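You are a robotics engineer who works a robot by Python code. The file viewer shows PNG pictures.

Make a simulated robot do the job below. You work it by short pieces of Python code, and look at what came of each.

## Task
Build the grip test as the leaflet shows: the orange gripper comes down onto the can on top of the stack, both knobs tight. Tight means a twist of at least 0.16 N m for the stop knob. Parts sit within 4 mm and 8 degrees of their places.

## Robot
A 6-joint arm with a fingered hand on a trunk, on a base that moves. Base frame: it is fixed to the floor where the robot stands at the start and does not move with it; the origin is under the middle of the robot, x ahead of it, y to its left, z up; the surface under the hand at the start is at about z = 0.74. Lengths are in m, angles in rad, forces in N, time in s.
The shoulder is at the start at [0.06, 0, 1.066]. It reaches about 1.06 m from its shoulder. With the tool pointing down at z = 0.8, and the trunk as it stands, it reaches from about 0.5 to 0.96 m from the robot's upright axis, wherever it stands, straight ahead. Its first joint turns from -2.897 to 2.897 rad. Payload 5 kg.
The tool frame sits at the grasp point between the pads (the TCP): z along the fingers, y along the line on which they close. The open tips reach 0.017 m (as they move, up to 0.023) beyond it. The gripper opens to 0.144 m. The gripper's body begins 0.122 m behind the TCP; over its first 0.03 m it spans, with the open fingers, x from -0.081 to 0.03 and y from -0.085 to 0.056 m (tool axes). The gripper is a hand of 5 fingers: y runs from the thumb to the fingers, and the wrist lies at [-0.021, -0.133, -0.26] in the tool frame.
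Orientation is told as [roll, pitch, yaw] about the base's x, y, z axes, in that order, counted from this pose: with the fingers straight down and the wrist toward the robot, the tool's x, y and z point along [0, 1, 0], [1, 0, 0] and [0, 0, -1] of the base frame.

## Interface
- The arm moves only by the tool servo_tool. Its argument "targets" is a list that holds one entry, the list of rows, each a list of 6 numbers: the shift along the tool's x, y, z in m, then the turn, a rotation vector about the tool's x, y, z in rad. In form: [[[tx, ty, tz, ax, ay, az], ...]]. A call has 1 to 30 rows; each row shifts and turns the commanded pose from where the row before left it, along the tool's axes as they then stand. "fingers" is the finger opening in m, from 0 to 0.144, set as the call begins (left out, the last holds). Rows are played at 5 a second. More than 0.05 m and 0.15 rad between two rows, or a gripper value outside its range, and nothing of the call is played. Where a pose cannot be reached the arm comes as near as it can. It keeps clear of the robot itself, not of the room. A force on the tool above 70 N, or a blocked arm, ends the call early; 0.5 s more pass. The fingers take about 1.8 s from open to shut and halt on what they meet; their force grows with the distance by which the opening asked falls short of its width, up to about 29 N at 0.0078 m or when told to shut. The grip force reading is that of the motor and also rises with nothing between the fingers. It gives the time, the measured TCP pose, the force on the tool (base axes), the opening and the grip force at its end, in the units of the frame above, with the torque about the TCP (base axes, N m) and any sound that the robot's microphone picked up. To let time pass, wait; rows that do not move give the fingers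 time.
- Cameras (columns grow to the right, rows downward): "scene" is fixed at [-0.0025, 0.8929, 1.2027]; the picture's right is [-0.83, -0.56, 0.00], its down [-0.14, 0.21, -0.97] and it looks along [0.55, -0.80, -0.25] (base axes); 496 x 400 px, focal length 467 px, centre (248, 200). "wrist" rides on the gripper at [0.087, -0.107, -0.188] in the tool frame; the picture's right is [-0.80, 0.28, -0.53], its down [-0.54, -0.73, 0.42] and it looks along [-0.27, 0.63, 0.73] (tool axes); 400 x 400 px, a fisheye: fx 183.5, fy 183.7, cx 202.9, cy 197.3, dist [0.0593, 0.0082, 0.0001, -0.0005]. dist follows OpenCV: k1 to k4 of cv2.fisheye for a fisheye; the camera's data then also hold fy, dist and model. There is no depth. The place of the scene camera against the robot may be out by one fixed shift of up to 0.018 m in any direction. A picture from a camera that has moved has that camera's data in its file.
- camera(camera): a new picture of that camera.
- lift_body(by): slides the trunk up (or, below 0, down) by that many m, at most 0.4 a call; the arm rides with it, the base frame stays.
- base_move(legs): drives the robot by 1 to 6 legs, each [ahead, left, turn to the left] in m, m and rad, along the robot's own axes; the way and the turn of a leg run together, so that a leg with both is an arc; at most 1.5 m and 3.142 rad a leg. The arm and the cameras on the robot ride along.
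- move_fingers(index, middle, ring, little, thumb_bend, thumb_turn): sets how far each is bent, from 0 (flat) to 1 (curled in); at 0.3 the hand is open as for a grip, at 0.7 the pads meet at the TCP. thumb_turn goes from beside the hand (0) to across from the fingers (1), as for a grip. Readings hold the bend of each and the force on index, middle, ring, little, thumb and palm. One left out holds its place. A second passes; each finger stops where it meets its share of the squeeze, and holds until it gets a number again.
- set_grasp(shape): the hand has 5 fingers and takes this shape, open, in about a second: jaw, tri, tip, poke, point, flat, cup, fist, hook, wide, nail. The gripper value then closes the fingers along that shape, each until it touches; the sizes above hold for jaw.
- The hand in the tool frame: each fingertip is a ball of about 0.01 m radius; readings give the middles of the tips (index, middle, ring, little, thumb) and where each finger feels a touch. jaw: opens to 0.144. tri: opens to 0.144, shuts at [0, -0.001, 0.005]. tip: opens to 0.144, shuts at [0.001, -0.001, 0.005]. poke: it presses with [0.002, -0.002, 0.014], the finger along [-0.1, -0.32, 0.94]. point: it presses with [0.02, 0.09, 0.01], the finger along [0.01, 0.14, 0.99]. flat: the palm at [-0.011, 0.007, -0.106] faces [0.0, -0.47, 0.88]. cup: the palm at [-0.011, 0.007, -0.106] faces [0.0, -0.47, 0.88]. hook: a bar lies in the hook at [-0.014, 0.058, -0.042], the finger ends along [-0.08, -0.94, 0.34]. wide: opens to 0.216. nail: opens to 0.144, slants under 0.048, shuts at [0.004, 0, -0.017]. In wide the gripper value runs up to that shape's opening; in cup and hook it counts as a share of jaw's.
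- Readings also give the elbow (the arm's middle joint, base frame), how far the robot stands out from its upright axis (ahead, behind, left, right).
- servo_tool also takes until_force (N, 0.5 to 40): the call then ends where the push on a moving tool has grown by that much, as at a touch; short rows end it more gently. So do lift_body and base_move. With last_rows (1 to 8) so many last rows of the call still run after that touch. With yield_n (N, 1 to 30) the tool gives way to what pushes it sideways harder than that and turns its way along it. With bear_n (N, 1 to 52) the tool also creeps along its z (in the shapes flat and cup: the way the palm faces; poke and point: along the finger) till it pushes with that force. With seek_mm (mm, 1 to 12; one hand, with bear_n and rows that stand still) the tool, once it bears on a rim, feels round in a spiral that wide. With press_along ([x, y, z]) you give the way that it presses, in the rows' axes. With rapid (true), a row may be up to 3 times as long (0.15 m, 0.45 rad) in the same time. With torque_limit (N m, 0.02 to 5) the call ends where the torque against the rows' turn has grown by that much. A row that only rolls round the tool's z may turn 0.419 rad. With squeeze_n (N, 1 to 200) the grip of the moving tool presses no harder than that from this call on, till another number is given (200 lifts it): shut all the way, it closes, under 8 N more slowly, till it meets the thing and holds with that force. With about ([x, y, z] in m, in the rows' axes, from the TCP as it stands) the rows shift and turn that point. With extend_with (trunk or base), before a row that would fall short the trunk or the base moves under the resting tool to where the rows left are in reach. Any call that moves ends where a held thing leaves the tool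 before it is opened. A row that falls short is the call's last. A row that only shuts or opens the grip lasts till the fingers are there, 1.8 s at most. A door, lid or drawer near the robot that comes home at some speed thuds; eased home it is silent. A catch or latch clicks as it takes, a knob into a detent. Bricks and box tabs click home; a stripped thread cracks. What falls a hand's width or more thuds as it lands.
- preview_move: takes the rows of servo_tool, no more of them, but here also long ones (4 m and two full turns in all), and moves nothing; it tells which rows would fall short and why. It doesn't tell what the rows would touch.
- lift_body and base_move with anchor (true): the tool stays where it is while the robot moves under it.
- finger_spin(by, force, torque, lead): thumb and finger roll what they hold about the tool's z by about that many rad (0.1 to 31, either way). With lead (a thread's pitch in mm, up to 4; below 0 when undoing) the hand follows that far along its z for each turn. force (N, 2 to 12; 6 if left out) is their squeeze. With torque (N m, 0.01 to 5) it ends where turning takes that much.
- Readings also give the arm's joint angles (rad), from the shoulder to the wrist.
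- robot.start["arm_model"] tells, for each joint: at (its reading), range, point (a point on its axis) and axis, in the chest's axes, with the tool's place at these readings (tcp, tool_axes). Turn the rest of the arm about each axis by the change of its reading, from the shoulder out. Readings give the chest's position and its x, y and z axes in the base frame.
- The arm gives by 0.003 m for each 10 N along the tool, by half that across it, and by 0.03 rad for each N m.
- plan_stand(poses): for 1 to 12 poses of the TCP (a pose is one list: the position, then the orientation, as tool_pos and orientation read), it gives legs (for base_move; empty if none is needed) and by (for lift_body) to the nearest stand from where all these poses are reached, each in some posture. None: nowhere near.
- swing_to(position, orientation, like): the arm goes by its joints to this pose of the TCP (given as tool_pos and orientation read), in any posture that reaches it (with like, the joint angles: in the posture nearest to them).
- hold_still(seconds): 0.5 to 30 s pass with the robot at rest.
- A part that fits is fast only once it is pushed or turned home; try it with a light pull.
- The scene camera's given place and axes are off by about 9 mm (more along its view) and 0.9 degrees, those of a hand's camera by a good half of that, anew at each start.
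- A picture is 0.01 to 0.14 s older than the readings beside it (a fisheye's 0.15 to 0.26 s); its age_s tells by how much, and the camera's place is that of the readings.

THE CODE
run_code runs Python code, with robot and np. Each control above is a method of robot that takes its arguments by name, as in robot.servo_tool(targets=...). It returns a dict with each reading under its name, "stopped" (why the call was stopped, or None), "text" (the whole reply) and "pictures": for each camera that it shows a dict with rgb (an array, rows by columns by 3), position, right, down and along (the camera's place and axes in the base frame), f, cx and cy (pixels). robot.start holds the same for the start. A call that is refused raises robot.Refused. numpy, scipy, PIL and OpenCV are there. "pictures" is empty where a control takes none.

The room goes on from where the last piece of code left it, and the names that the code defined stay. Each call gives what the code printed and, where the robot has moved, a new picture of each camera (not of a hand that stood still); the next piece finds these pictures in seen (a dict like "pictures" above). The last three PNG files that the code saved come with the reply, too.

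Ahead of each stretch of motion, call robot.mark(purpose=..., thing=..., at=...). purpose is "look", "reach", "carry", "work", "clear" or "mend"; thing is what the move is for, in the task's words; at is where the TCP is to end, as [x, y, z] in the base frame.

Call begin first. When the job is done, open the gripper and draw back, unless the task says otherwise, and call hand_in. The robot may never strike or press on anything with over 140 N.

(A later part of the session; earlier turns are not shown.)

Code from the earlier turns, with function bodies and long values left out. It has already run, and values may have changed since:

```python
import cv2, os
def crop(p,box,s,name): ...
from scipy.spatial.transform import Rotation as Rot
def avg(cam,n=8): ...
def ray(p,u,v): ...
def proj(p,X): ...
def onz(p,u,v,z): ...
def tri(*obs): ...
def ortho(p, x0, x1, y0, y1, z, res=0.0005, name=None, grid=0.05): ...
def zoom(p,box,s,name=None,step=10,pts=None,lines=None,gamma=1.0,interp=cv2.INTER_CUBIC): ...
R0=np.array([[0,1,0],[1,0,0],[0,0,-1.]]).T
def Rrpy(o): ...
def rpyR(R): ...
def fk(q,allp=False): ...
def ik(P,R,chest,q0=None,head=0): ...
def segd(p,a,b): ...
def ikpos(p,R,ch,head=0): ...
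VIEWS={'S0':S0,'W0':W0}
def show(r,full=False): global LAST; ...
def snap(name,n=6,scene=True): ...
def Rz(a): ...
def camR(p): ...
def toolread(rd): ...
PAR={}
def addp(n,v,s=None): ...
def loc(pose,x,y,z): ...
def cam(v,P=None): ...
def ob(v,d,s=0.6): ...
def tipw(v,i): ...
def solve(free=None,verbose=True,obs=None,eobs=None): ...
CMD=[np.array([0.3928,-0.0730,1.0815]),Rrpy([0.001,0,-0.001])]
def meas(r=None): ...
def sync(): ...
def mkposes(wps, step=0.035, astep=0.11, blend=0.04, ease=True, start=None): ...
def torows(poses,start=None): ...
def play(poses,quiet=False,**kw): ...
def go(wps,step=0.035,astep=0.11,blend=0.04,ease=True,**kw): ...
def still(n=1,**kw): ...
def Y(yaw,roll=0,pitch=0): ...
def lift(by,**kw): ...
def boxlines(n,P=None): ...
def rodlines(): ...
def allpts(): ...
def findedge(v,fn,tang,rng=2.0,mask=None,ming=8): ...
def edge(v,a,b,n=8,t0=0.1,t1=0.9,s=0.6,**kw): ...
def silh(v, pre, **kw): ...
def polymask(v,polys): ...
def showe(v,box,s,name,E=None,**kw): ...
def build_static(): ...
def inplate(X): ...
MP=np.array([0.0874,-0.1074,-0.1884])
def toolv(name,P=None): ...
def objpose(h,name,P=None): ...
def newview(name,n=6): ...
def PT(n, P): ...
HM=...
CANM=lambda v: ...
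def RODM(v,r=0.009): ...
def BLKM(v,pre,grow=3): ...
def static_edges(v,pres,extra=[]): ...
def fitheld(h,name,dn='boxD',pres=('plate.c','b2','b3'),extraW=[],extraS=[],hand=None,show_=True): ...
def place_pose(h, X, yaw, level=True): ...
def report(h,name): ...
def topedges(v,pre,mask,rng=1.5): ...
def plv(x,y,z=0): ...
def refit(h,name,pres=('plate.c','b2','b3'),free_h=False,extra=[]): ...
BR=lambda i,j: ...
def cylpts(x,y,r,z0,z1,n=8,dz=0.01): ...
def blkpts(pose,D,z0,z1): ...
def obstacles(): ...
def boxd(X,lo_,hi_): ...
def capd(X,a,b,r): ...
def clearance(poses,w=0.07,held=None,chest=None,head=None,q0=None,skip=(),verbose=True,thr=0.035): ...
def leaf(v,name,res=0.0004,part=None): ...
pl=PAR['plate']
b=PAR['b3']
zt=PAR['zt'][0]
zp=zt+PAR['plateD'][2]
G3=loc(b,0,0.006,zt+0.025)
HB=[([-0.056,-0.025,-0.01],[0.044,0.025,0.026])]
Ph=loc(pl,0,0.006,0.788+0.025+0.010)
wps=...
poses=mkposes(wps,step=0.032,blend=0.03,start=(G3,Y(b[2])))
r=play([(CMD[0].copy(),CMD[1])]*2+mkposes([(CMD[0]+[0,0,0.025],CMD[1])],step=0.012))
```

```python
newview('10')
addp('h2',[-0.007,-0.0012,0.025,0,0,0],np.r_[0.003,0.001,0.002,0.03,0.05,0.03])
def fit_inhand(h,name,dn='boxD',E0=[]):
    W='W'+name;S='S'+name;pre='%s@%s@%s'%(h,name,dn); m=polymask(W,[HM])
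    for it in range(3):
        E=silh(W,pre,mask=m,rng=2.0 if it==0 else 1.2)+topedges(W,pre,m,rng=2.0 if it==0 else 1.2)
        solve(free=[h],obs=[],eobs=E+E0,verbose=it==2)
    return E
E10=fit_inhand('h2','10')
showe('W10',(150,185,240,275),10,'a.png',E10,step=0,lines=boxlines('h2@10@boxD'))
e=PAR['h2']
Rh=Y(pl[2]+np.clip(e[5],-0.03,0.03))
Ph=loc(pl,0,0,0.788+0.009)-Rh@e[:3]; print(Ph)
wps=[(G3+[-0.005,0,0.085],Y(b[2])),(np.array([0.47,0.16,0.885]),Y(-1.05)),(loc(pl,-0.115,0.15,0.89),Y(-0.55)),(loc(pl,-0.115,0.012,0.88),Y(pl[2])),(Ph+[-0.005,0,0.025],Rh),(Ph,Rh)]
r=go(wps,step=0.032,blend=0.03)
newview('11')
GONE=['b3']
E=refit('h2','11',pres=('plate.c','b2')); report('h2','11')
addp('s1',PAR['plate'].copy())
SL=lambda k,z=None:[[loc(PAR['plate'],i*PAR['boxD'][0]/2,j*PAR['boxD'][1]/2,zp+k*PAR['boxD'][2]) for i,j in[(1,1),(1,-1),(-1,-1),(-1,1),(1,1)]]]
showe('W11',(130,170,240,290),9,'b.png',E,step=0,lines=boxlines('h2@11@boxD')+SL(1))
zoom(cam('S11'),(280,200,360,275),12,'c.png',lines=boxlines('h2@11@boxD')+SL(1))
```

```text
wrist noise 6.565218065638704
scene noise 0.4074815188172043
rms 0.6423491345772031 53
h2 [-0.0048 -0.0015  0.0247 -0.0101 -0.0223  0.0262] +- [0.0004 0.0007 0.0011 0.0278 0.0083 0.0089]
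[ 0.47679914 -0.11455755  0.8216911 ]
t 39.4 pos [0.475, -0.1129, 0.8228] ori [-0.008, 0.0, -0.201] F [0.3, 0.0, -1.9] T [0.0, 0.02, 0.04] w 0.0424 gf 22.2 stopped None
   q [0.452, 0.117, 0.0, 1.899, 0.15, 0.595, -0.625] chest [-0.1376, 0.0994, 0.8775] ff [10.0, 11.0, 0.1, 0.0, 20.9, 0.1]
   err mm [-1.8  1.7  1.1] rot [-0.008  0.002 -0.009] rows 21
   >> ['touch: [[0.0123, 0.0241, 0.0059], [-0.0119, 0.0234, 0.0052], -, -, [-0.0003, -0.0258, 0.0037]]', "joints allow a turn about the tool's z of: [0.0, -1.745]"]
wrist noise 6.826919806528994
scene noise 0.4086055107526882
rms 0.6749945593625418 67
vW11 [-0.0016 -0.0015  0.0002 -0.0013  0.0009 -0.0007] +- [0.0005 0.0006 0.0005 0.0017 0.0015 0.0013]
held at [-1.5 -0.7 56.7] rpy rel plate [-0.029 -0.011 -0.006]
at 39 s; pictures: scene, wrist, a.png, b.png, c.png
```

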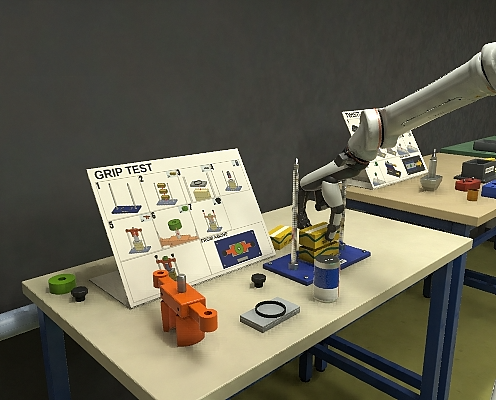

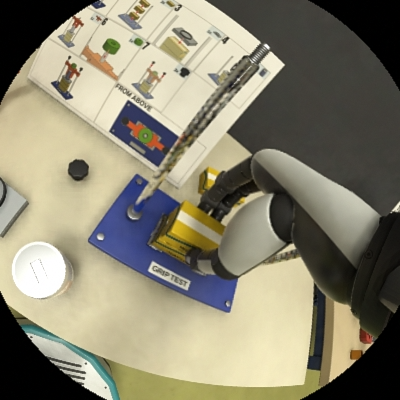

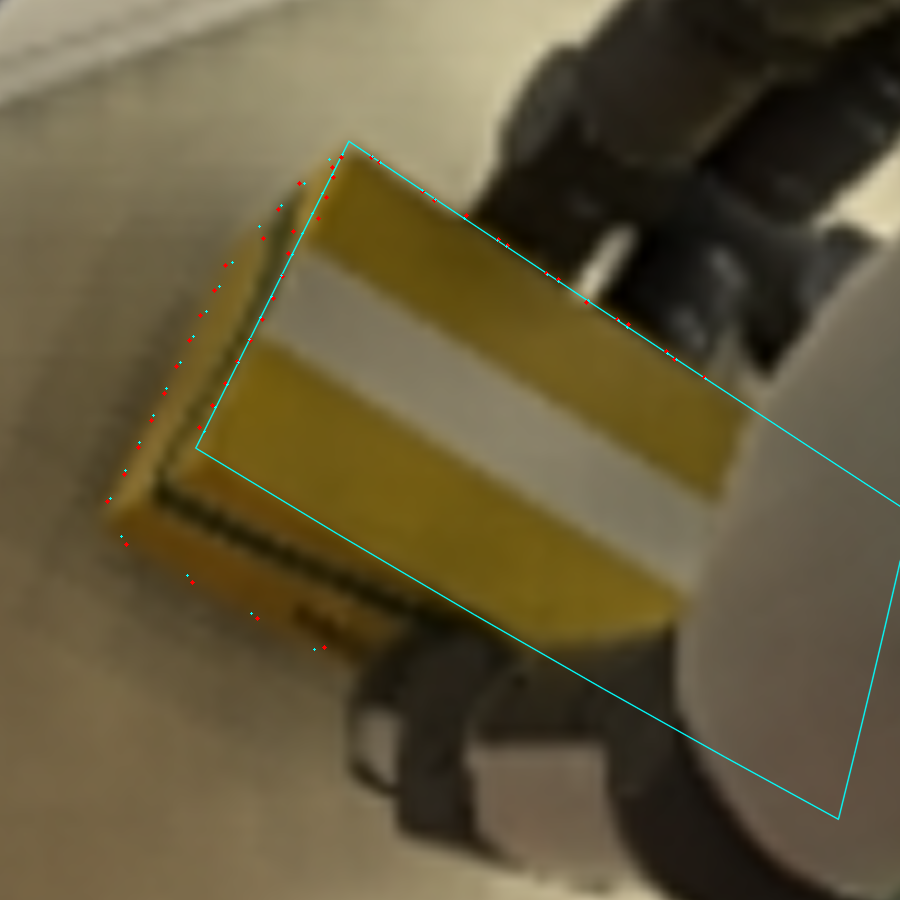

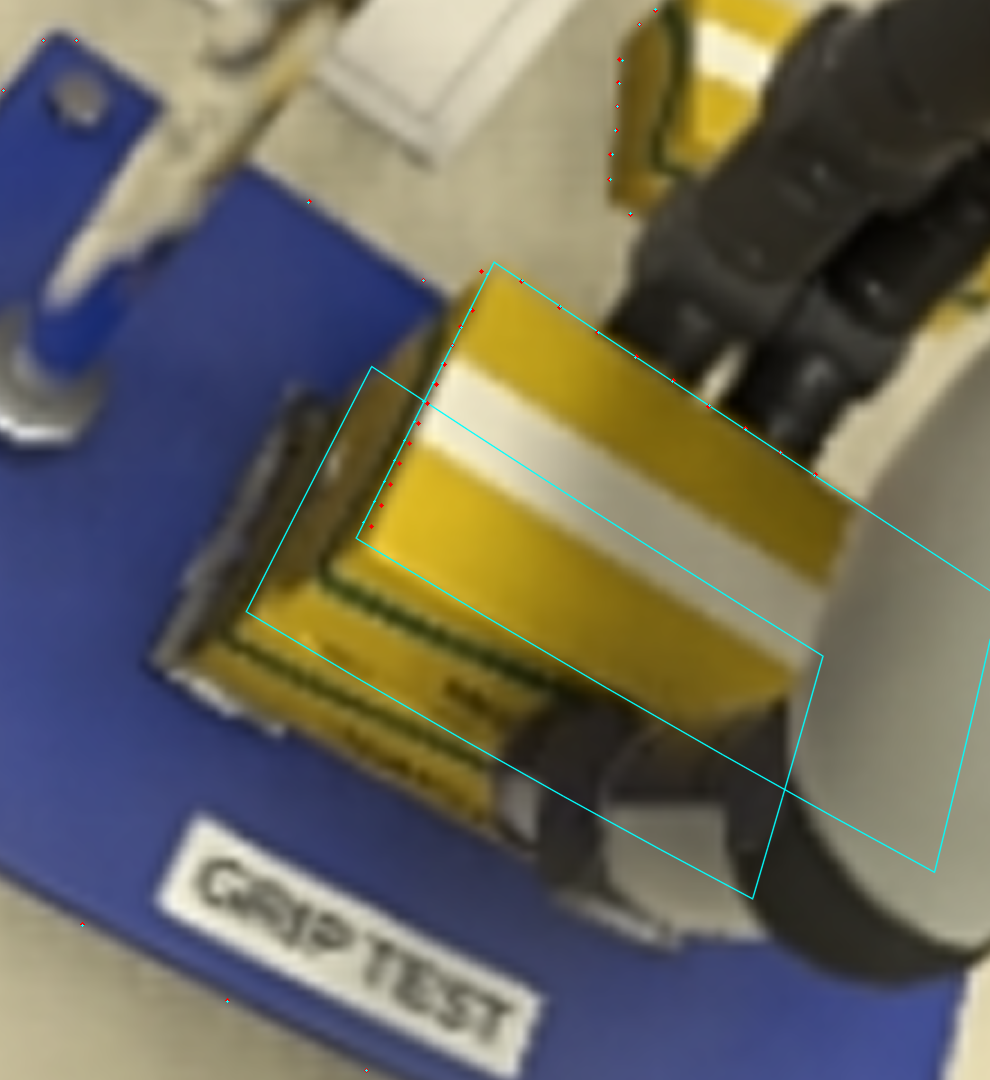

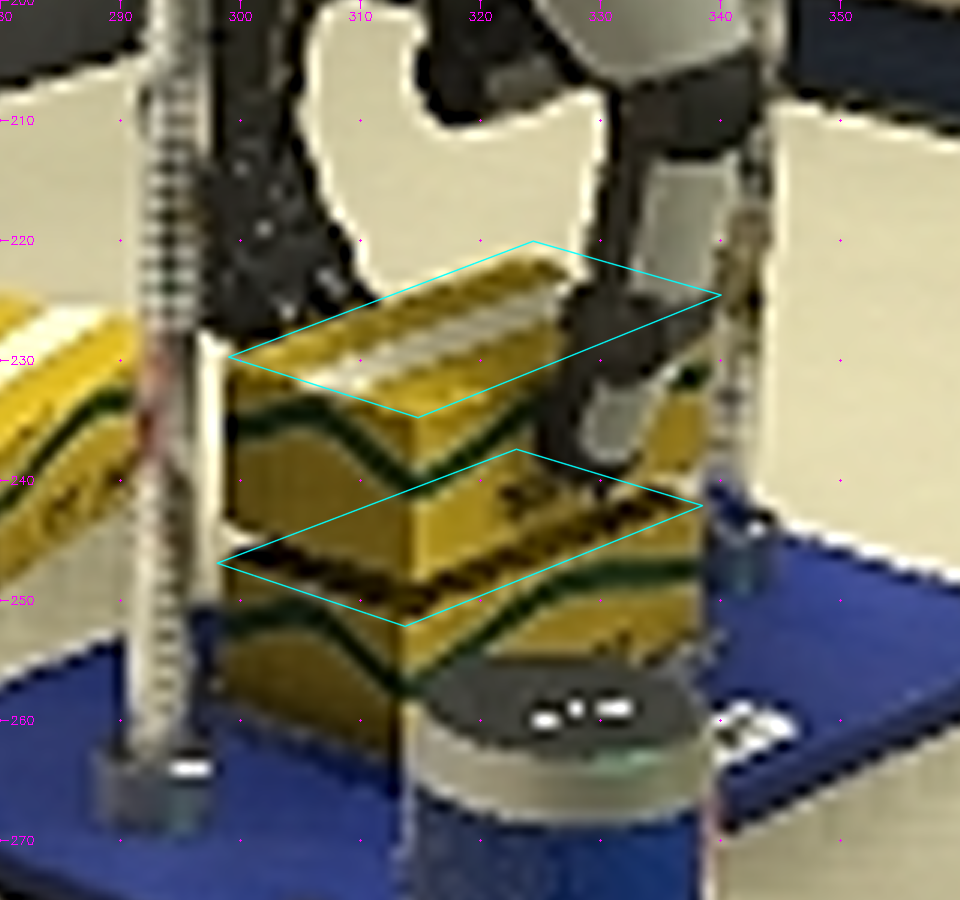

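```python
def refit2(h,name,pres,extra=[],dn='boxD',extraS=[]):
    W='W'+name;S='S'+name; pre='%s@%s@%s'%(h,name,dn); N=lambda i,j,k:'%s.%d.%d.%d'%(pre,i,j,k)
    for it in range(3):
        Pt,Rt=toolv(name)
        fm=[cv2.convexHull(proj(cam(S),np.array([Pt+Rt@(np.array(VIEWS[W]['rd']['fingertips'][i])+[a,b_,c_]) for a in(-.014,.014) for b_ in(-.014,.014) for c_ in(-0.06,.013)])).round().astype(np.int32))[:,0] for i in(0,1,4)]
        mS=polymask(S,fm+RODM(S,0.007)+extraS)
        E=static_edges(W,pres,BLKM(W,pre)+extra)+topedges(W,pre,polymask(W,[HM]))
        for a,b in(((1,1,0),(-1,1,0)),((-1,1,0),(-1,-1,0)),((1,1,1),(1,-1,1)),((1,1,0),(1,1,1)),((-1,1,0),(-1,1,1)),((1,-1,1),(-1,-1,1))): E+=edge(S,N(*a),N(*b),n=8,mask=mS,rng=1.5,s=0.5)
        solve(free=['v'+W,h],obs=[],eobs=E,verbose=it==2)
    return E
E=refit2('h2','11',('plate.c','b2')); report('h2','11')
showe('W11',(130,170,240,290),9,'b.png',E,step=0,lines=boxlines('h2@11@boxD'))
showe('S11',(280,200,360,275),12,'c.png',E,step=0,lines=boxlines('h2@11@boxD'))
```

```text
rms 0.4861486830962107 96
vW11 [-0.0014 -0.0013 -0.     -0.0017  0.0009 -0.0011] +- [0.0005 0.0006 0.0005 0.0018 0.0015 0.0014]
h2 [-0.0047 -0.0004  0.0268  0.0237  0.0006  0.0037] +- [0.0007 0.0006 0.0007 0.0207 0.0152 0.0104]
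held at [-0.3 -0.5 54.4] rpy rel plate [-0.007  0.023  0.016]
at 39 s; pictures: b.png, c.png
```

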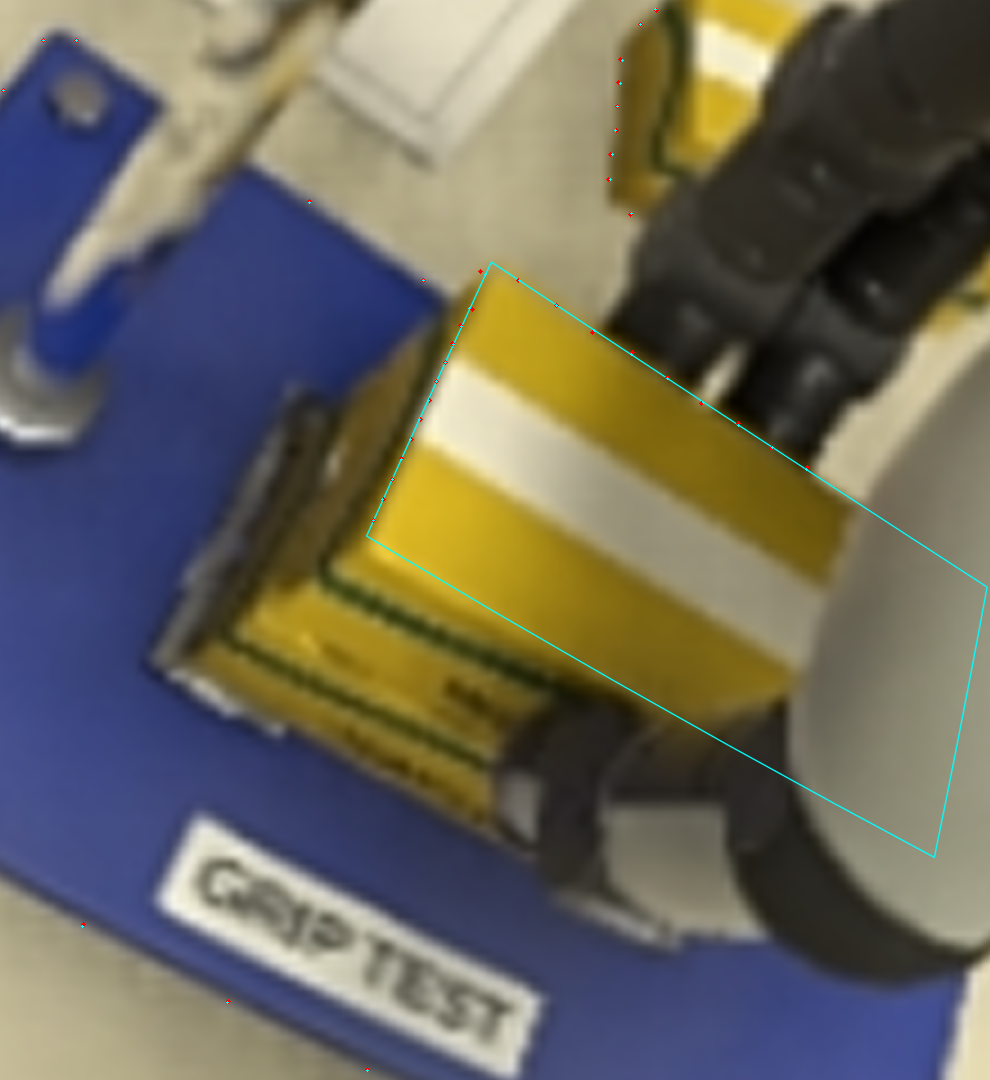

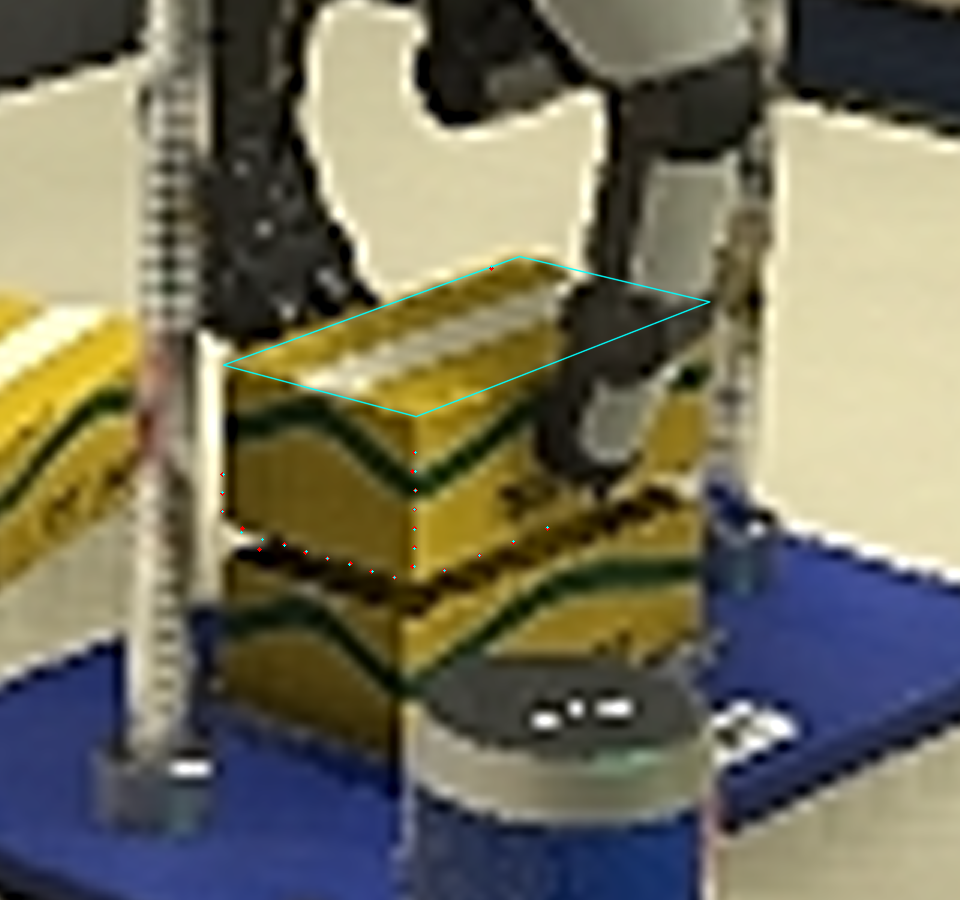

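```python
P1=CMD[0]+plv(0.0003,0.0005,-0.003); R1=Rz(-0.012)@CMD[1]
r=play([(P1,R1)]+[(P1+[0,0,-0.003*i],R1) for i in range(1,4)],until_force=3)
newview('12',4)
E=refit('h2','12',pres=('plate.c','b2')); report('h2','12')
def Tilt(yaw,roll,pitch): return Rz(yaw)@Rot.from_euler('x',roll).as_matrix()@Rot.from_euler('y',pitch).as_matrix()@R0
b=PAR['b2']; STACKTOP=0.823
for chz in(1.0,1.12):
  for roll,pitch in((0,0.16),(-0.08,0.16),(-0.14,0.12),(-0.14,0.16),(-0.14,0.2),(-0.2,0.16)):
    R=Tilt(b[2],roll,pitch); G=loc(b,0,0.0,zt+0.020)-R@[0,0,0.005]
    print(chz,roll,pitch); _=clearance([(G,R)],0.066,chest=[-0.139,0.1,chz],skip=('b2',),thr=0.05)
```

```text
t 40.8 pos [0.4752, -0.1117, 0.8153] ori [-0.003, -0.002, -0.206] F [-0.9, 0.4, 0.3] T [0.02, 0.01, -0.01] w 0.0426 gf 21.9 stopped stopped in row 4: the force on the tool changed by as much as was asked; the commanded pose now lies on the row's line, as far along as the tool got
   q [0.452, 0.122, 0.0, 1.915, 0.173, 0.571, -0.628] chest [-0.1377, 0.0994, 0.8775] ff [10.0, 11.4, 0.1, 0.0, 21.4, 0.0]
   err mm [-2.   2.4  5.6] rot [-0.003 -0.001 -0.002] rows 4
   >> ['touch: [[0.0109, 0.0239, 0.0056], [-0.012, 0.024, 0.0045], -, -, [-0.0002, -0.0262, 0.0032]]', "joints allow a turn about the tool's z of: [0.0, -1.745]", "stopped in row 4: the force on the tool changed by as much as was asked; the commanded pose now lies on the row's line, as far along as the tool got"]
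wrist noise 5.92877309715916
scene noise 0.4087668010752688
rms 0.2329569249746362 65
vW12 [-0.0001 -0.0003 -0.0001 -0.0004  0.0004 -0.0001] +- [0.0004 0.0004 0.0005 0.0013 0.0013 0.0012]
held at [-1.2  2.  46.5] rpy rel plate [0.001 0.02  0.01 ]
1.0 0 0.16
clear: [((0.013, 0), ('rodR', 'fore')), ((0.018, 0), ('rodR', 'wrist')), ((0.032, 0), ('leaf', 'palm')), ((0.047, 0), ('rodL', 'cam'))]
q min [ 0.47  0.91  0.    1.11  0.14  0.85 -0.97  0.  ] max [ 0.467  0.91   0.     1.109  0.139  0.848 -0.974  0.   ] max dq 
1.0 -0.08 0.16
clear: [((0.02, 0), ('leaf', 'palm')), ((0.02, 0), ('rodR', 'wrist')), ((0.022, 0), ('rodR', 'fore')), ((0.032, 0), ('rodL', 'cam')), ((0.044, 0), ('leaf', 'fing'))]
q min [ 0.44  0.87  0.    1.17  0.08  0.75 -0.89  0.  ] max [ 0.438  0.872  0.     1.173  0.076  0.753 -0.895  0.   ] max dq 
1.0 -0.14 0.12
clear: [((0.013, 0), ('leaf', 'palm')), ((0.014, 0), ('rodR', 'wrist')), ((0.017, 0), ('rodL', 'cam')), ((0.021, 0), ('rodR', 'fore')), ((0.041, 0), ('leaf', 'fing')), ((0.047, 0), ('rodR', 'base'))]
q min [ 0.42  0.82  0.    1.27  0.1   0.62 -0.87  0.  ] max [ 0.424  0.824  0.     1.27   0.096  0.619 -0.868  0.   ] max dq 
1.0 -0.14 0.16
clear: [((0.013, 0), ('leaf', 'palm')), ((0.022, 0), ('rodL', 'cam')), ((0.025, 0), ('rodR', 'wrist')), ((0.03, 0), ('rodR', 'fore')), ((0.041, 0), ('leaf', 'fing'))]
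q min [ 0.42  0.85  0.    1.22  0.01  0.69 -0.82  0.  ] max [ 0.416  0.848  0.     1.218  0.013  0.686 -0.821  0.   ] max dq 
1.0 -0.14 0.2
clear: [((0.013, 0), ('leaf', 'palm')), ((0.028, 0), ('rodL', 'cam')), ((0.036, 0), ('rodR', 'wrist')), ((0.038, 0), ('rodR', 'fore')), ((0.041, 0), ('leaf', 'fing'))]
q min [ 0.41  0.88  0.    1.16 -0.06  0.76 -0.79  0.  ] max [ 0.407  0.875  0.     1.161 -0.059  0.757 -0.788  0.   ] max dq 
1.0 -0.2 0.16
clear: [((0.004, 0), ('leaf', 'palm')), ((0.013, 0), ('rodL', 'cam')), ((0.032, 0), ('rodR', 'wrist')), ((0.037, 0), ('leaf', 'fing')), ((0.039, 0), ('rodR', 'fore'))]
q min [ 0.39  0.83  0.    1.26 -0.07  0.62 -0.73  0.  ] max [ 0.393  0.828  0.     1.259 -0.067  0.623 -0.732  0.   ] max dq 
1.12 0 0.16
clear: [((0.018, 0), ('rodR', 'wrist')), ((0.02, 0), ('rodR', 'fore')), ((0.032, 0), ('leaf', 'palm')), ((0.047, 0), ('rodL', 'cam'))]
q min [ 0.47  1.09  0.    1.09  0.28  0.67 -1.03  0.  ] max [ 0.467  1.092  0.     1.092  0.275  0.669 -1.032  0.   ] max dq 
1.12 -0.08 0.16
clear: [((0.02, 0), ('leaf', 'palm')), ((0.02, 0), ('rodR', 'wrist')), ((0.027, 0), ('rodR', 'fore')), ((0.032, 0), ('rodL', 'cam')), ((0.044, 0), ('leaf', 'fing'))]
q min [ 0.44  1.06  0.    1.16  0.21  0.56 -0.94  0.  ] max [ 0.438  1.057  0.     1.158  0.209  0.564 -0.94   0.   ] max dq 
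1.12 -0.14 0.12
clear: [((0.013, 0), ('leaf', 'palm')), ((0.014, 0), ('rodR', 'wrist')), ((0.017, 0), ('rodL', 'cam')), ((0.023, 0), ('rodR', 'fore')), ((0.041, 0), ('leaf', 'fing')), ((0.047, 0), ('rodR', 'base'))]
q min [ 0.42  1.02  0.    1.25  0.25  0.43 -0.94  0.  ] max [ 0.424  1.015  0.     1.252  0.255  0.427 -0.938  0.   ] max dq 
1.12 -0.14 0.16
clear: [((0.013, 0), ('leaf', 'palm')), ((0.022, 0), ('rodL', 'cam')), ((0.025, 0), ('rodR', 'wrist')), ((0.033, 0), ('rodR', 'fore')), ((0.041, 0), ('leaf', 'fing'))]
q min [ 0.42  1.03  0.    1.2   0.13  0.49 -0.85  0.  ] max [ 0.416  1.035  0.     1.202  0.134  0.49  -0.847  0.   ] max dq 
1.12 -0.14 0.2
clear: [((0.013, 0), ('leaf', 'palm')), ((0.028, 0), ('rodL', 'cam')), ((0.036, 0), ('rodR', 'wrist')), ((0.041, 0), ('leaf', 'fing')), ((0.042, 0), ('rodR', 'fore'))]
q min [ 0.41  1.06  0.    1.15  0.04  0.56 -0.78  0.  ] max [ 0.407  1.058  0.     1.149  0.036  0.56  -0.784  0.   ] max dq 
1.12 -0.2 0.16
clear: [((0.004, 0), ('leaf', 'palm')), ((0.013, 0), ('rodL', 'cam')), ((0.032, 0), ('rodR', 'wrist')), ((0.037, 0), ('leaf', 'fing')), ((0.041, 0), ('rodR', 'fore'))]
q min [ 0.39  1.02  0.    1.24  0.03  0.42 -0.72  0.  ] max [ 0.393  1.017  0.     1.242  0.026  0.423 -0.724  0.   ] max dq
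at 41 s; pictures: scene, wrist
```

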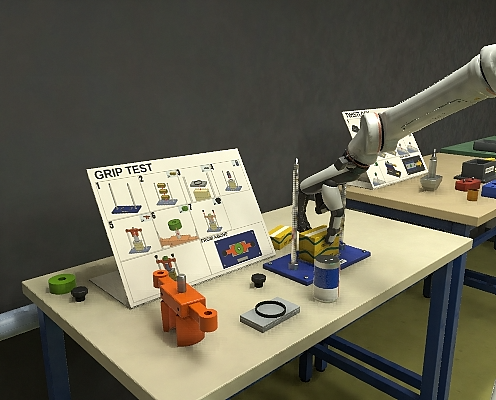

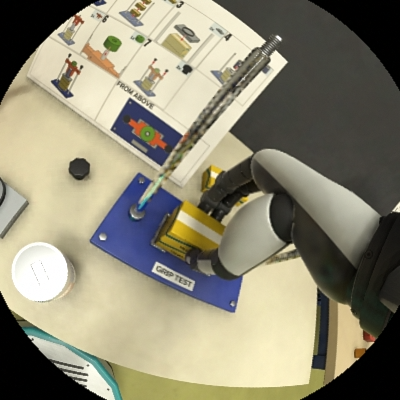

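```python
P1=CMD[0]+plv(0.001,-0.0018,0.0)
r=play([(P1,CMD[1])]*2)
newview('13',4)
E=refit('h2','13',pres=('plate.c','b2')); report('h2','13')
b=PAR['b2']; R2=Tilt(b[2],-0.07,0.17); G2=loc(b,0,0.0,zt+0.0205)-R2@[0,0,0.005]
st=(CMD[0]+[0,0,0.18],CMD[1])
wps=[(np.array([0.56,-0.15,0.97]),Tilt(-0.05,-0.05,0.12)),(G2+[0,0,0.13],R2),(G2+[0,0,0.05],R2)]
poses=mkposes(wps,start=st,step=0.03); print(len(poses),G2)
_=clearance(poses,0.07,chest=[-0.138,0.0995,1.058],thr=0.05)
_=clearance([(G2,R2)],0.07,chest=[-0.138,0.0995,1.058],thr=0.05,q0=_[1][-1][:7])
```

```text
t 41.4 pos [0.4758, -0.1145, 0.8139] ori [0.0, -0.002, -0.204] F [-0.8, 0.9, 0.0] T [0.01, 0.0, 0.0] w 0.0426 gf 21.3 stopped None
   q [0.456, 0.126, 0.0, 1.909, 0.175, 0.574, -0.635] chest [-0.1377, 0.0994, 0.8775] ff [9.8, 11.3, 0.0, 0.0, 21.6, 0.0]
   err mm [ 0.  -0.8 -1.4] rot [ 0.003 -0.001  0.002] rows 2
   >> ['touch: [[0.0122, 0.0243, 0.006], [-0.0125, 0.0238, 0.0053], -, -, [0.0002, -0.0258, 0.0039]]', "joints allow a turn about the tool's z of: [0.0, -1.745]"]
wrist noise 3.8800291303270438
scene noise 0.40815692204301074
rms 0.28316825786844063 66
vW13 [ 0.0001  0.0006  0.0001  0.0005 -0.0002  0.0011] +- [0.0004 0.0004 0.0005 0.0013 0.0013 0.0013]
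held at [-0.5  1.  46.3] rpy rel plate [-0.     0.023  0.009]
11 [ 0.62505204 -0.18404329  0.76687302]
clear: [((0.013, 8), ('leaf', 'palm')), ((0.019, 10), ('b2', 'tips')), ((0.024, 6), ('leaf', 'fing')), ((0.029, 2), ('rodR', 'palm')), ((0.036, 6), ('leaf', 'tips')), ((0.037, 10), ('rodL', 'cam')), ((0.047, 2), ('rodR', 'fing')), ((0.049, 10), ('b2', 'fing'))]
q min [ 0.44  0.19  0.    1.14  0.01  0.61 -0.9   0.  ] max [ 0.453  0.889  0.     1.841  0.146  0.885 -0.651  0.   ] max dq [0.01 0.1  0.   0.13 0.04 0.07 0.04 0.  ]
clear: [((0.0, 0), ('b2', 'fing')), ((0.0, 0), ('b2', 'tips')), ((0.022, 0), ('leaf', 'palm')), ((0.022, 0), ('rodR', 'wrist')), ((0.026, 0), ('rodR', 'fore')), ((0.035, 0), ('rodL', 'cam')), ((0.044, 0), ('b2', 'palm')), ((0.045, 0), ('leaf', 'fing'))]
q min [ 0.44  0.96  0.    1.17  0.13  0.68 -0.91  0.  ] max [ 0.44   0.96   0.     1.166  0.13   0.679 -0.912  0.   ] max dq
at 41 s; pictures: scene, wrist
```

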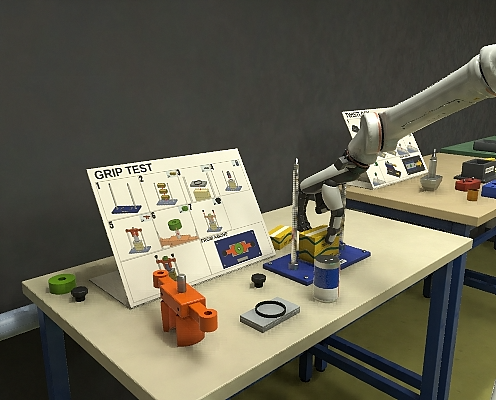

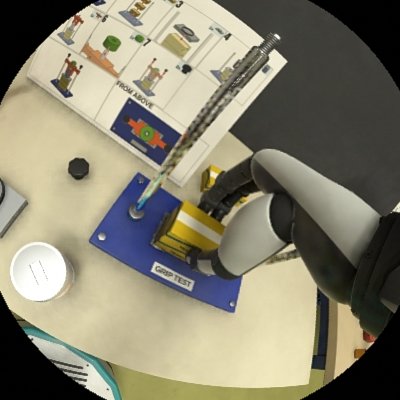

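```python
robot.mark(purpose='clear',thing='second box',at=(CMD[0]+[0,0,0.18]).tolist())
r=still(1,fingers=0.07)
r=lift(0.18)
robot.mark(purpose='reach',thing='third box',at=G2.tolist())
wps=[(np.array([0.555,-0.15,0.965]),Tilt(-0.05,-0.05,0.12)),(G2+[-0.012,-0.012,0.125],R2),(G2+[0,0,0.045],R2)]
poses=mkposes(wps,step=0.03)
_=clearance(poses,0.07,thr=0.035)
r=play(poses)
newview('14')
Pt,Rt=toolv('14')
zoom(cam('W14'),(120,120,300,300),6,'a.png',lines=boxlines('b2'))
zoom(cam('S14'),(230,60,400,280),5,'b.png',lines=SL(2)+rodlines(),pts=[Pt+Rt@[-0.021,-0.133,-0.26]])
```

```text
t 43.1 pos [0.4759, -0.1147, 0.814] ori [-0.003, -0.002, -0.205] F [0.3, -0.3, -0.3] T [0.02, 0.03, 0.02] w 0.0694 gf 0.1 stopped None
   q [0.456, 0.126, 0.0, 1.909, 0.173, 0.574, -0.634] chest [-0.1377, 0.0994, 0.8775] ff [0.0, 0.0, 0.0, 0.0, 0.0, 0.0]
   err mm [ 0.1 -1.  -1.3] rot [-0.     0.     0.001] rows 1
   >> ['mean force: [-0.1, 0.22, -0.05]', "joints allow a turn about the tool's z of: [0.0, -1.745]"]
t 45.9 pos [0.4763, -0.1149, 0.9927] ori [-0.003, -0.002, -0.205] F [0.2, 0.2, 0.0] T [0.01, -0.03, -0.02] w 0.0695 gf 0.1 stopped None
   q [0.456, 0.127, 0.0, 1.909, 0.175, 0.572, -0.634] chest [-0.1393, 0.0984, 1.058] ff [0.0, 0.0, 0.1, 0.0, 0.0, 0.1]
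   err mm [ 0.5 -1.2 -2.6]
clear: [((0.014, 10), ('b2', 'tips')), ((0.015, 9), ('leaf', 'palm')), ((0.024, 2), ('rodR', 'palm'))]
q min [ 0.44  0.19  0.    1.16  0.03  0.61 -0.91  0.  ] max [ 0.456  0.898  0.     1.84   0.145  0.869 -0.648  0.   ] max dq [0.01 0.1  0.   0.12 0.04 0.07 0.04 0.  ]
t 48.4 pos [0.6259, -0.1836, 0.8085] ori [-0.069, 0.175, 0.048] F [0.0, 0.6, 0.3] T [0.02, -0.01, 0.04] w 0.0695 gf 0.0 stopped None
   q [0.436, 0.897, 0.0, 1.161, 0.077, 0.757, -0.894] chest [-0.138, 0.0983, 1.058] ff [0.0, 0.1, 0.0, 0.0, 0.0, 0.1]
   err mm [ 0.8  0.4 -3.4] rot [ 0.002  0.006 -0.002] rows 11
   >> ["joints allow a turn about the tool's z of: [1.745, -0.698]"]
wrist noise 3.490649180641439
scene noise 0.40772345430107526
at 48 s; pictures: scene, wrist, a.png, b.png
```

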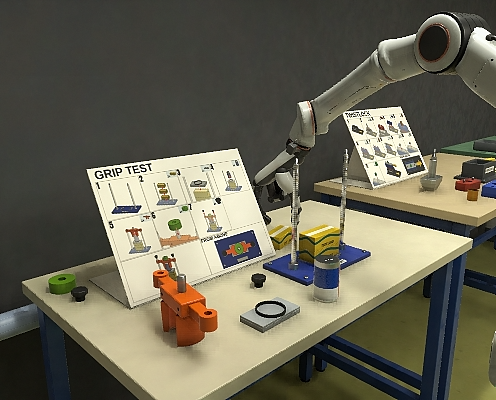

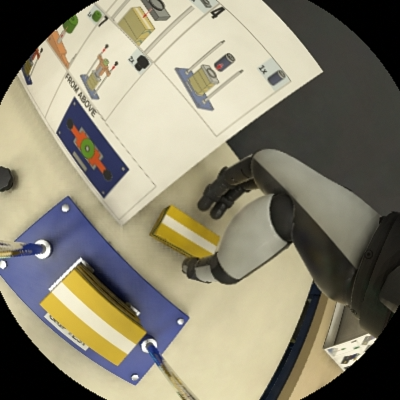

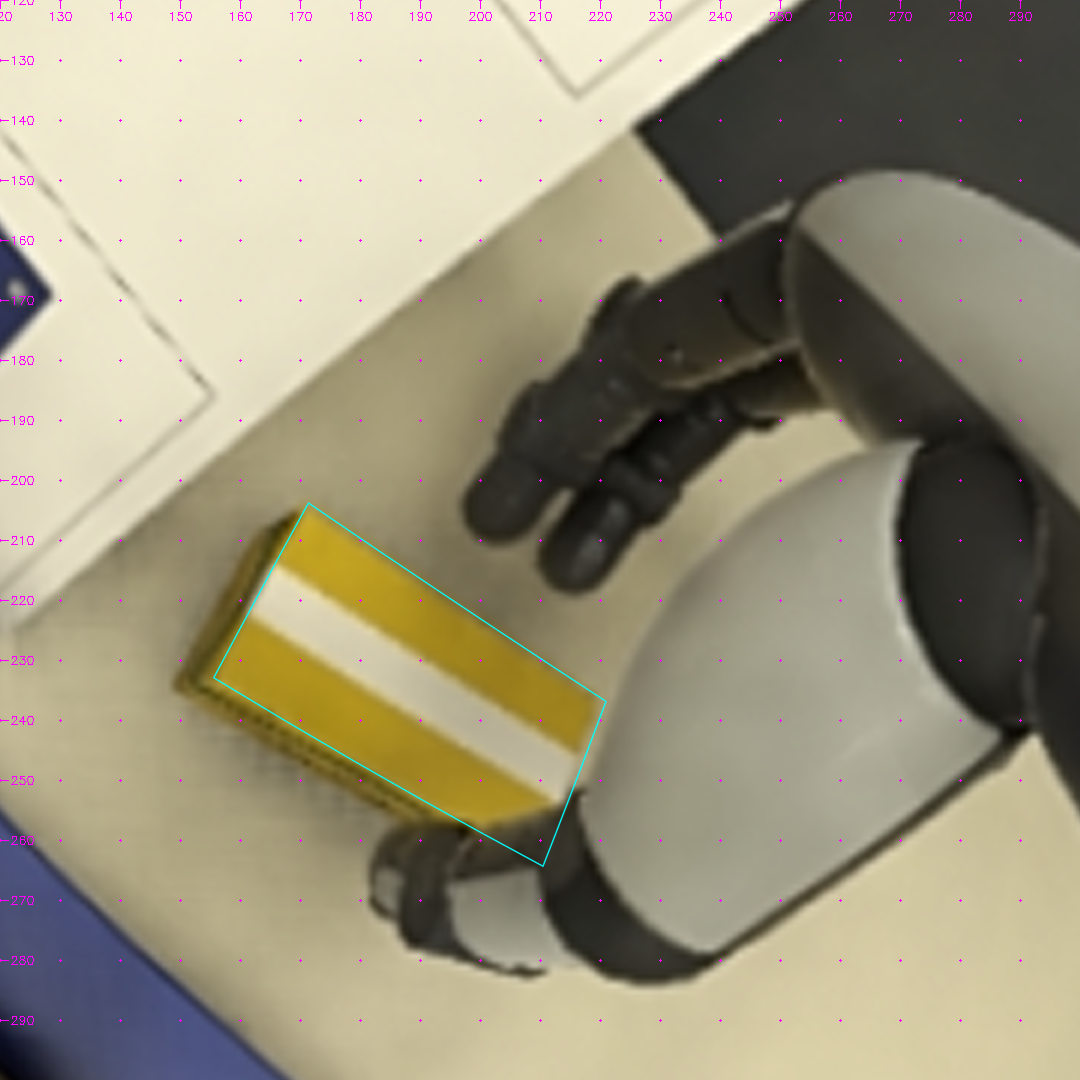

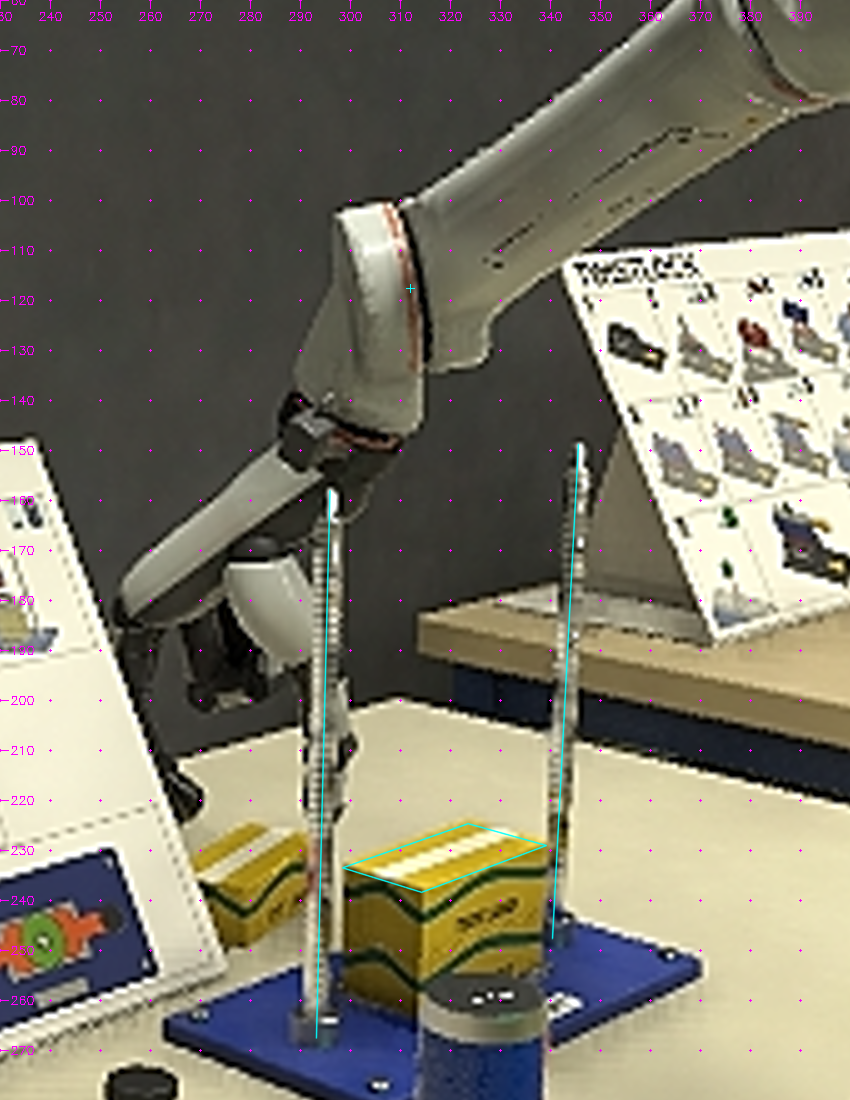

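```python
addp('s2',np.r_[PAR['plate'][:2],zp+PAR['boxD'][2],0,0,PAR['plate'][2]],np.r_[0.01,0.01,0.001,0.005,0.005,0.1])
_PT3=PT
def PT(n,P):
    if isinstance(n,str) and n[0]=='s' and '@' in n:
        a=n.split('.');h,dn=a[0].split('@');D=P[dn];e=P[h]
        return e[:3]+Rot.from_euler('xyz',e[3:]).as_matrix()@np.array([int(a[1])*D[0]/2,int(a[2])*D[1]/2,int(a[3])*D[2]])
    return _PT3(n,P)
HM2=[(250,145),(400,145),(400,400),(300,300),(205,292),(177,280),(177,253),(214,250),(225,222),(195,215),(205,180),(222,162)]
def top4(v,pre,mask=None,rng=1.5,which=(0,1,2,3)):
    ring=[(1,1),(1,-1),(-1,-1),(-1,1),(1,1)];E=[]
    for i in which: E+=edge(v,'%s.%d.%d.1'%(pre,*ring[i]),'%s.%d.%d.1'%(pre,*ring[i+1]),n=10,mask=mask,rng=rng,s=0.5)
    return E
for it in range(2):
    m=polymask('W14',[HM2]+RODM('W14')+BLKM('W14','s2@boxD'))
    E=silh('W14','plate.c',mask=m)+silh('W14','b2',mask=m)+top4('W14','s2@boxD')
    solve(free=['vW14','s2'],obs=[],eobs=E,verbose=it==1)
print('stack2',inplate(PAR['s2'][:3])*1000,PAR['s2'][5]-PAR['plate'][2])
showe('W14',(0,185,230,400),5,'a.png',E,step=0,lines=rodlines())
WC=np.array([-0.021,-0.133,-0.26]); Pt,Rt=toolv('14'); pts=[]
for roll,pitch in((-0.07,0.17),(-0.02,0.10),(0,0.06)):
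    R=Tilt(b[2],roll,pitch); G=loc(b,0,0.002,zt+0.0195)-R@[0,0,0.005]
    pts.append(PT('plate.rod.-1',PAR)-((G+R@WC)-(Pt+Rt@WC))); print(roll,pitch); _=clearance([(G,R)],0.07,skip=('b2',),thr=0.04)
zoom(cam('S14'),(280,80,380,170),9,'b.png',pts=pts)
```

```text
rms 0.9667810105057582 112
vW14 [-0.0015  0.0006  0.0047  0.0003  0.0004  0.0002] +- [0.0005 0.0004 0.0004 0.0013 0.0014 0.0012]
s2 [ 4.727e-01 -1.181e-01  7.899e-01 -1.700e-03  7.000e-04 -2.152e-01] +- [0.0004 0.0003 0.0006 0.005  0.0048 0.0047]
stack2 [-1.91185236  0.50091309 48.44008675] 0.00311039923182721
-0.07 0.17
clear: [((0.02, 0), ('leaf', 'palm')), ((0.022, 0), ('rodR', 'wrist')), ((0.026, 0), ('rodR', 'fore')), ((0.033, 0), ('rodL', 'cam'))]
q min [ 0.44  0.96  0.    1.17  0.13  0.67 -0.91  0.  ] max [ 0.435  0.957  0.     1.174  0.131  0.672 -0.906  0.   ] max dq 
-0.02 0.1
clear: [((-0.0, 0), ('rodR', 'wrist')), ((0.005, 0), ('rodR', 'fore')), ((0.027, 0), ('leaf', 'palm')), ((0.037, 0), ('rodL', 'cam')), ((0.038, 0), ('rodR', 'base'))]
q min [ 0.47  0.94  0.    1.23  0.34  0.63 -1.07  0.  ] max [ 0.468  0.938  0.     1.228  0.34   0.628 -1.073  0.   ] max dq 
0 0.06
clear: [((-0.012, 0), ('rodR', 'wrist')), ((-0.006, 0), ('rodR', 'fore')), ((0.029, 0), ('leaf', 'palm')), ((0.029, 0), ('rodR', 'base')), ((0.039, 0), ('rodL', 'cam'))]
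q min [ 0.48  0.93  0.    1.26  0.46  0.6  -1.17  0.  ] max [ 0.484  0.927  0.     1.262  0.461  0.603 -1.174  0.   ] max dq
at 48 s; pictures: a.png, b.png
```

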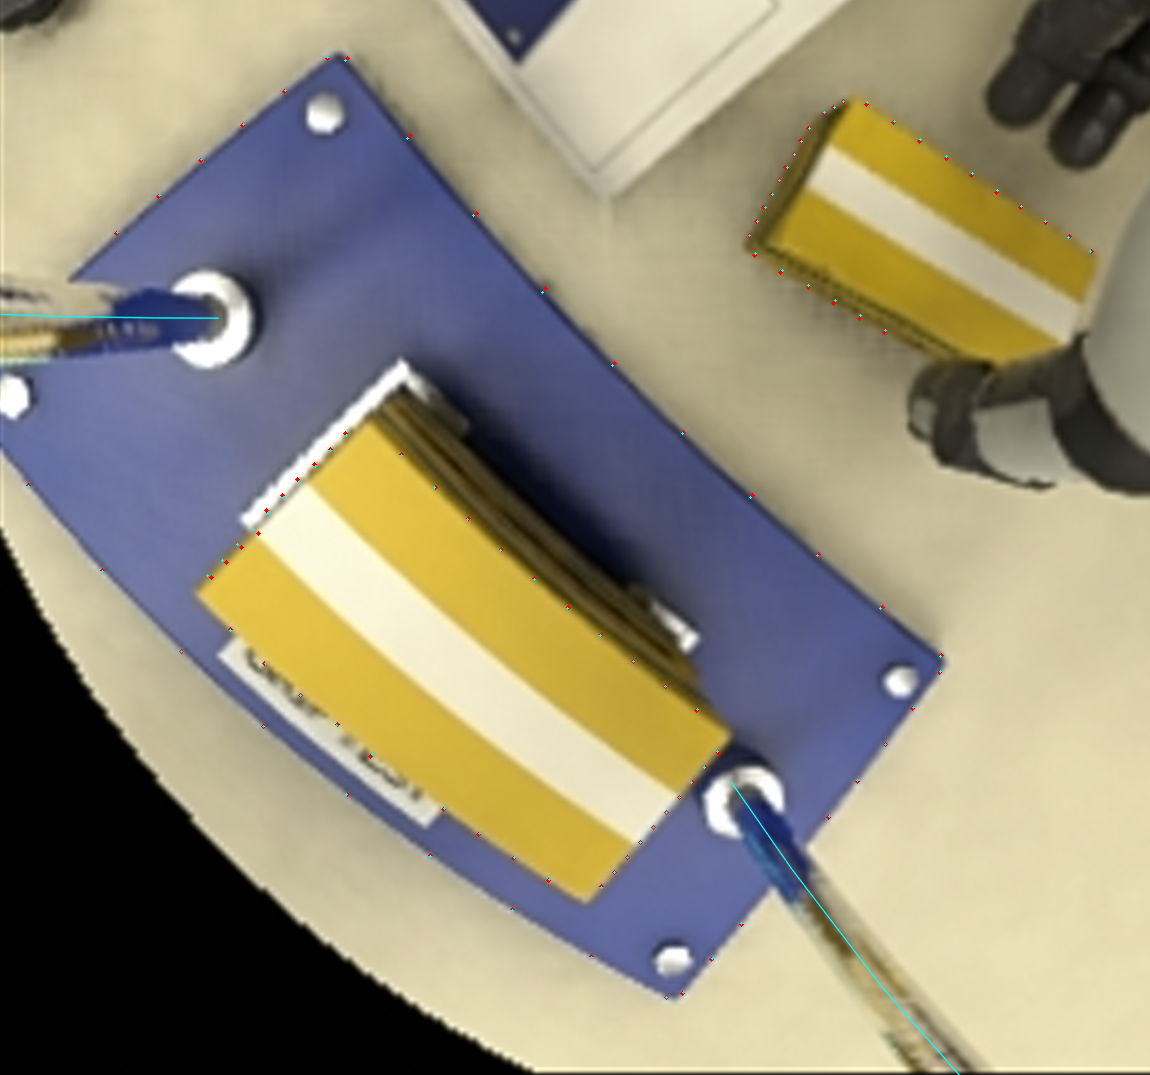

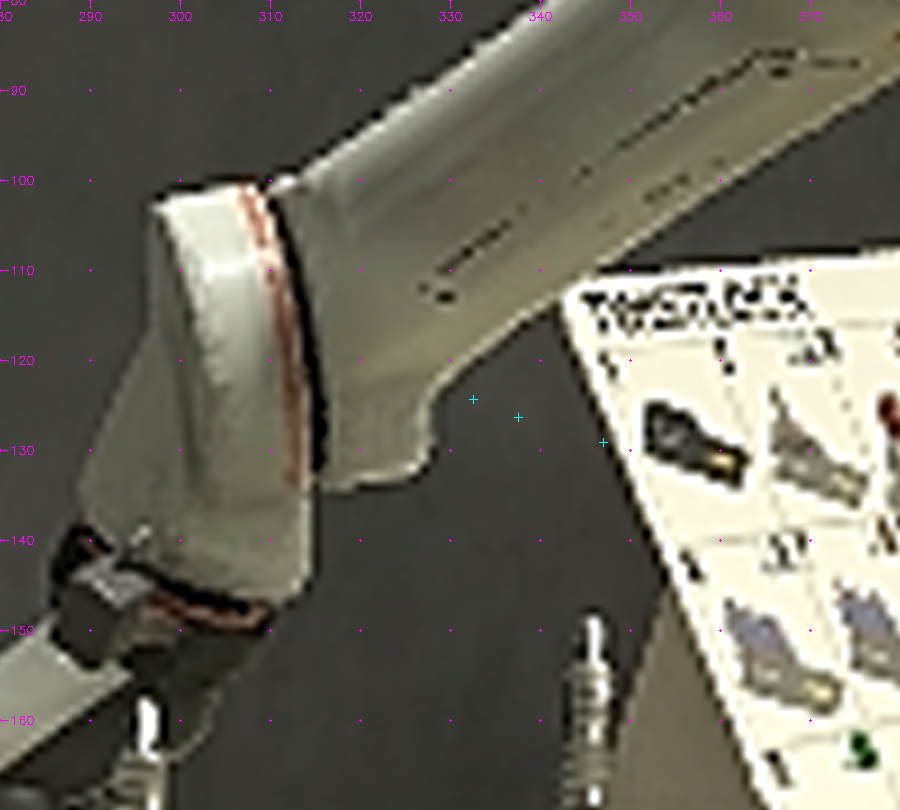

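```python
a=LAST['pictures']['wrist']; print(a['age_s'],a['position'])
ps=[robot.camera(camera='wrist')['pictures']['wrist'] for i in range(3)]
def shift(A,B,box):
    x0,y0,x1,y1=box; g=lambda I:cv2.cvtColor(I[y0:y1,x0:x1],cv2.COLOR_RGB2GRAY).astype(np.float32)
    w=np.eye(2,3,dtype=np.float32); _,w=cv2.findTransformECC(g(A),g(B),w,cv2.MOTION_TRANSLATION,(3,50,1e-5)); return w[:,2].round(2)
for p in [a]+ps: print(p['age_s'],p['position'],shift(VIEWS['W14']['rgb'],p['rgb'],(40,250,150,370)),shift(VIEWS['W14']['rgb'],p['rgb'],(170,30,300,120)))
print(toolv('14'),meas()[0],fk(LAST['joint angles'])[0]+LAST['chest position'])
for v in VIEWS:
    if v[0]=='W':
        rd=VIEWS[v]['rd'];P_,R_=toolread(rd); print(v,((VIEWS[v]['position']-R_@MP-P_)*1000).round(1),((fk(rd['joint angles'])[0]+rd['chest position']-P_)*1000).round(1),(PAR['v'+v]*1000).round(1))
```

```text
Traceback (most recent call last):
  File "code42", line 2, in <module>
    a=LAST['pictures']['wrist']; print(a['age_s'],a['position'])
      ~~~~~~~~~~~~~~~~^^^^^^^^^
KeyError: 'wrist'
at 48 s; pictures: none, as the robot has not moved
```

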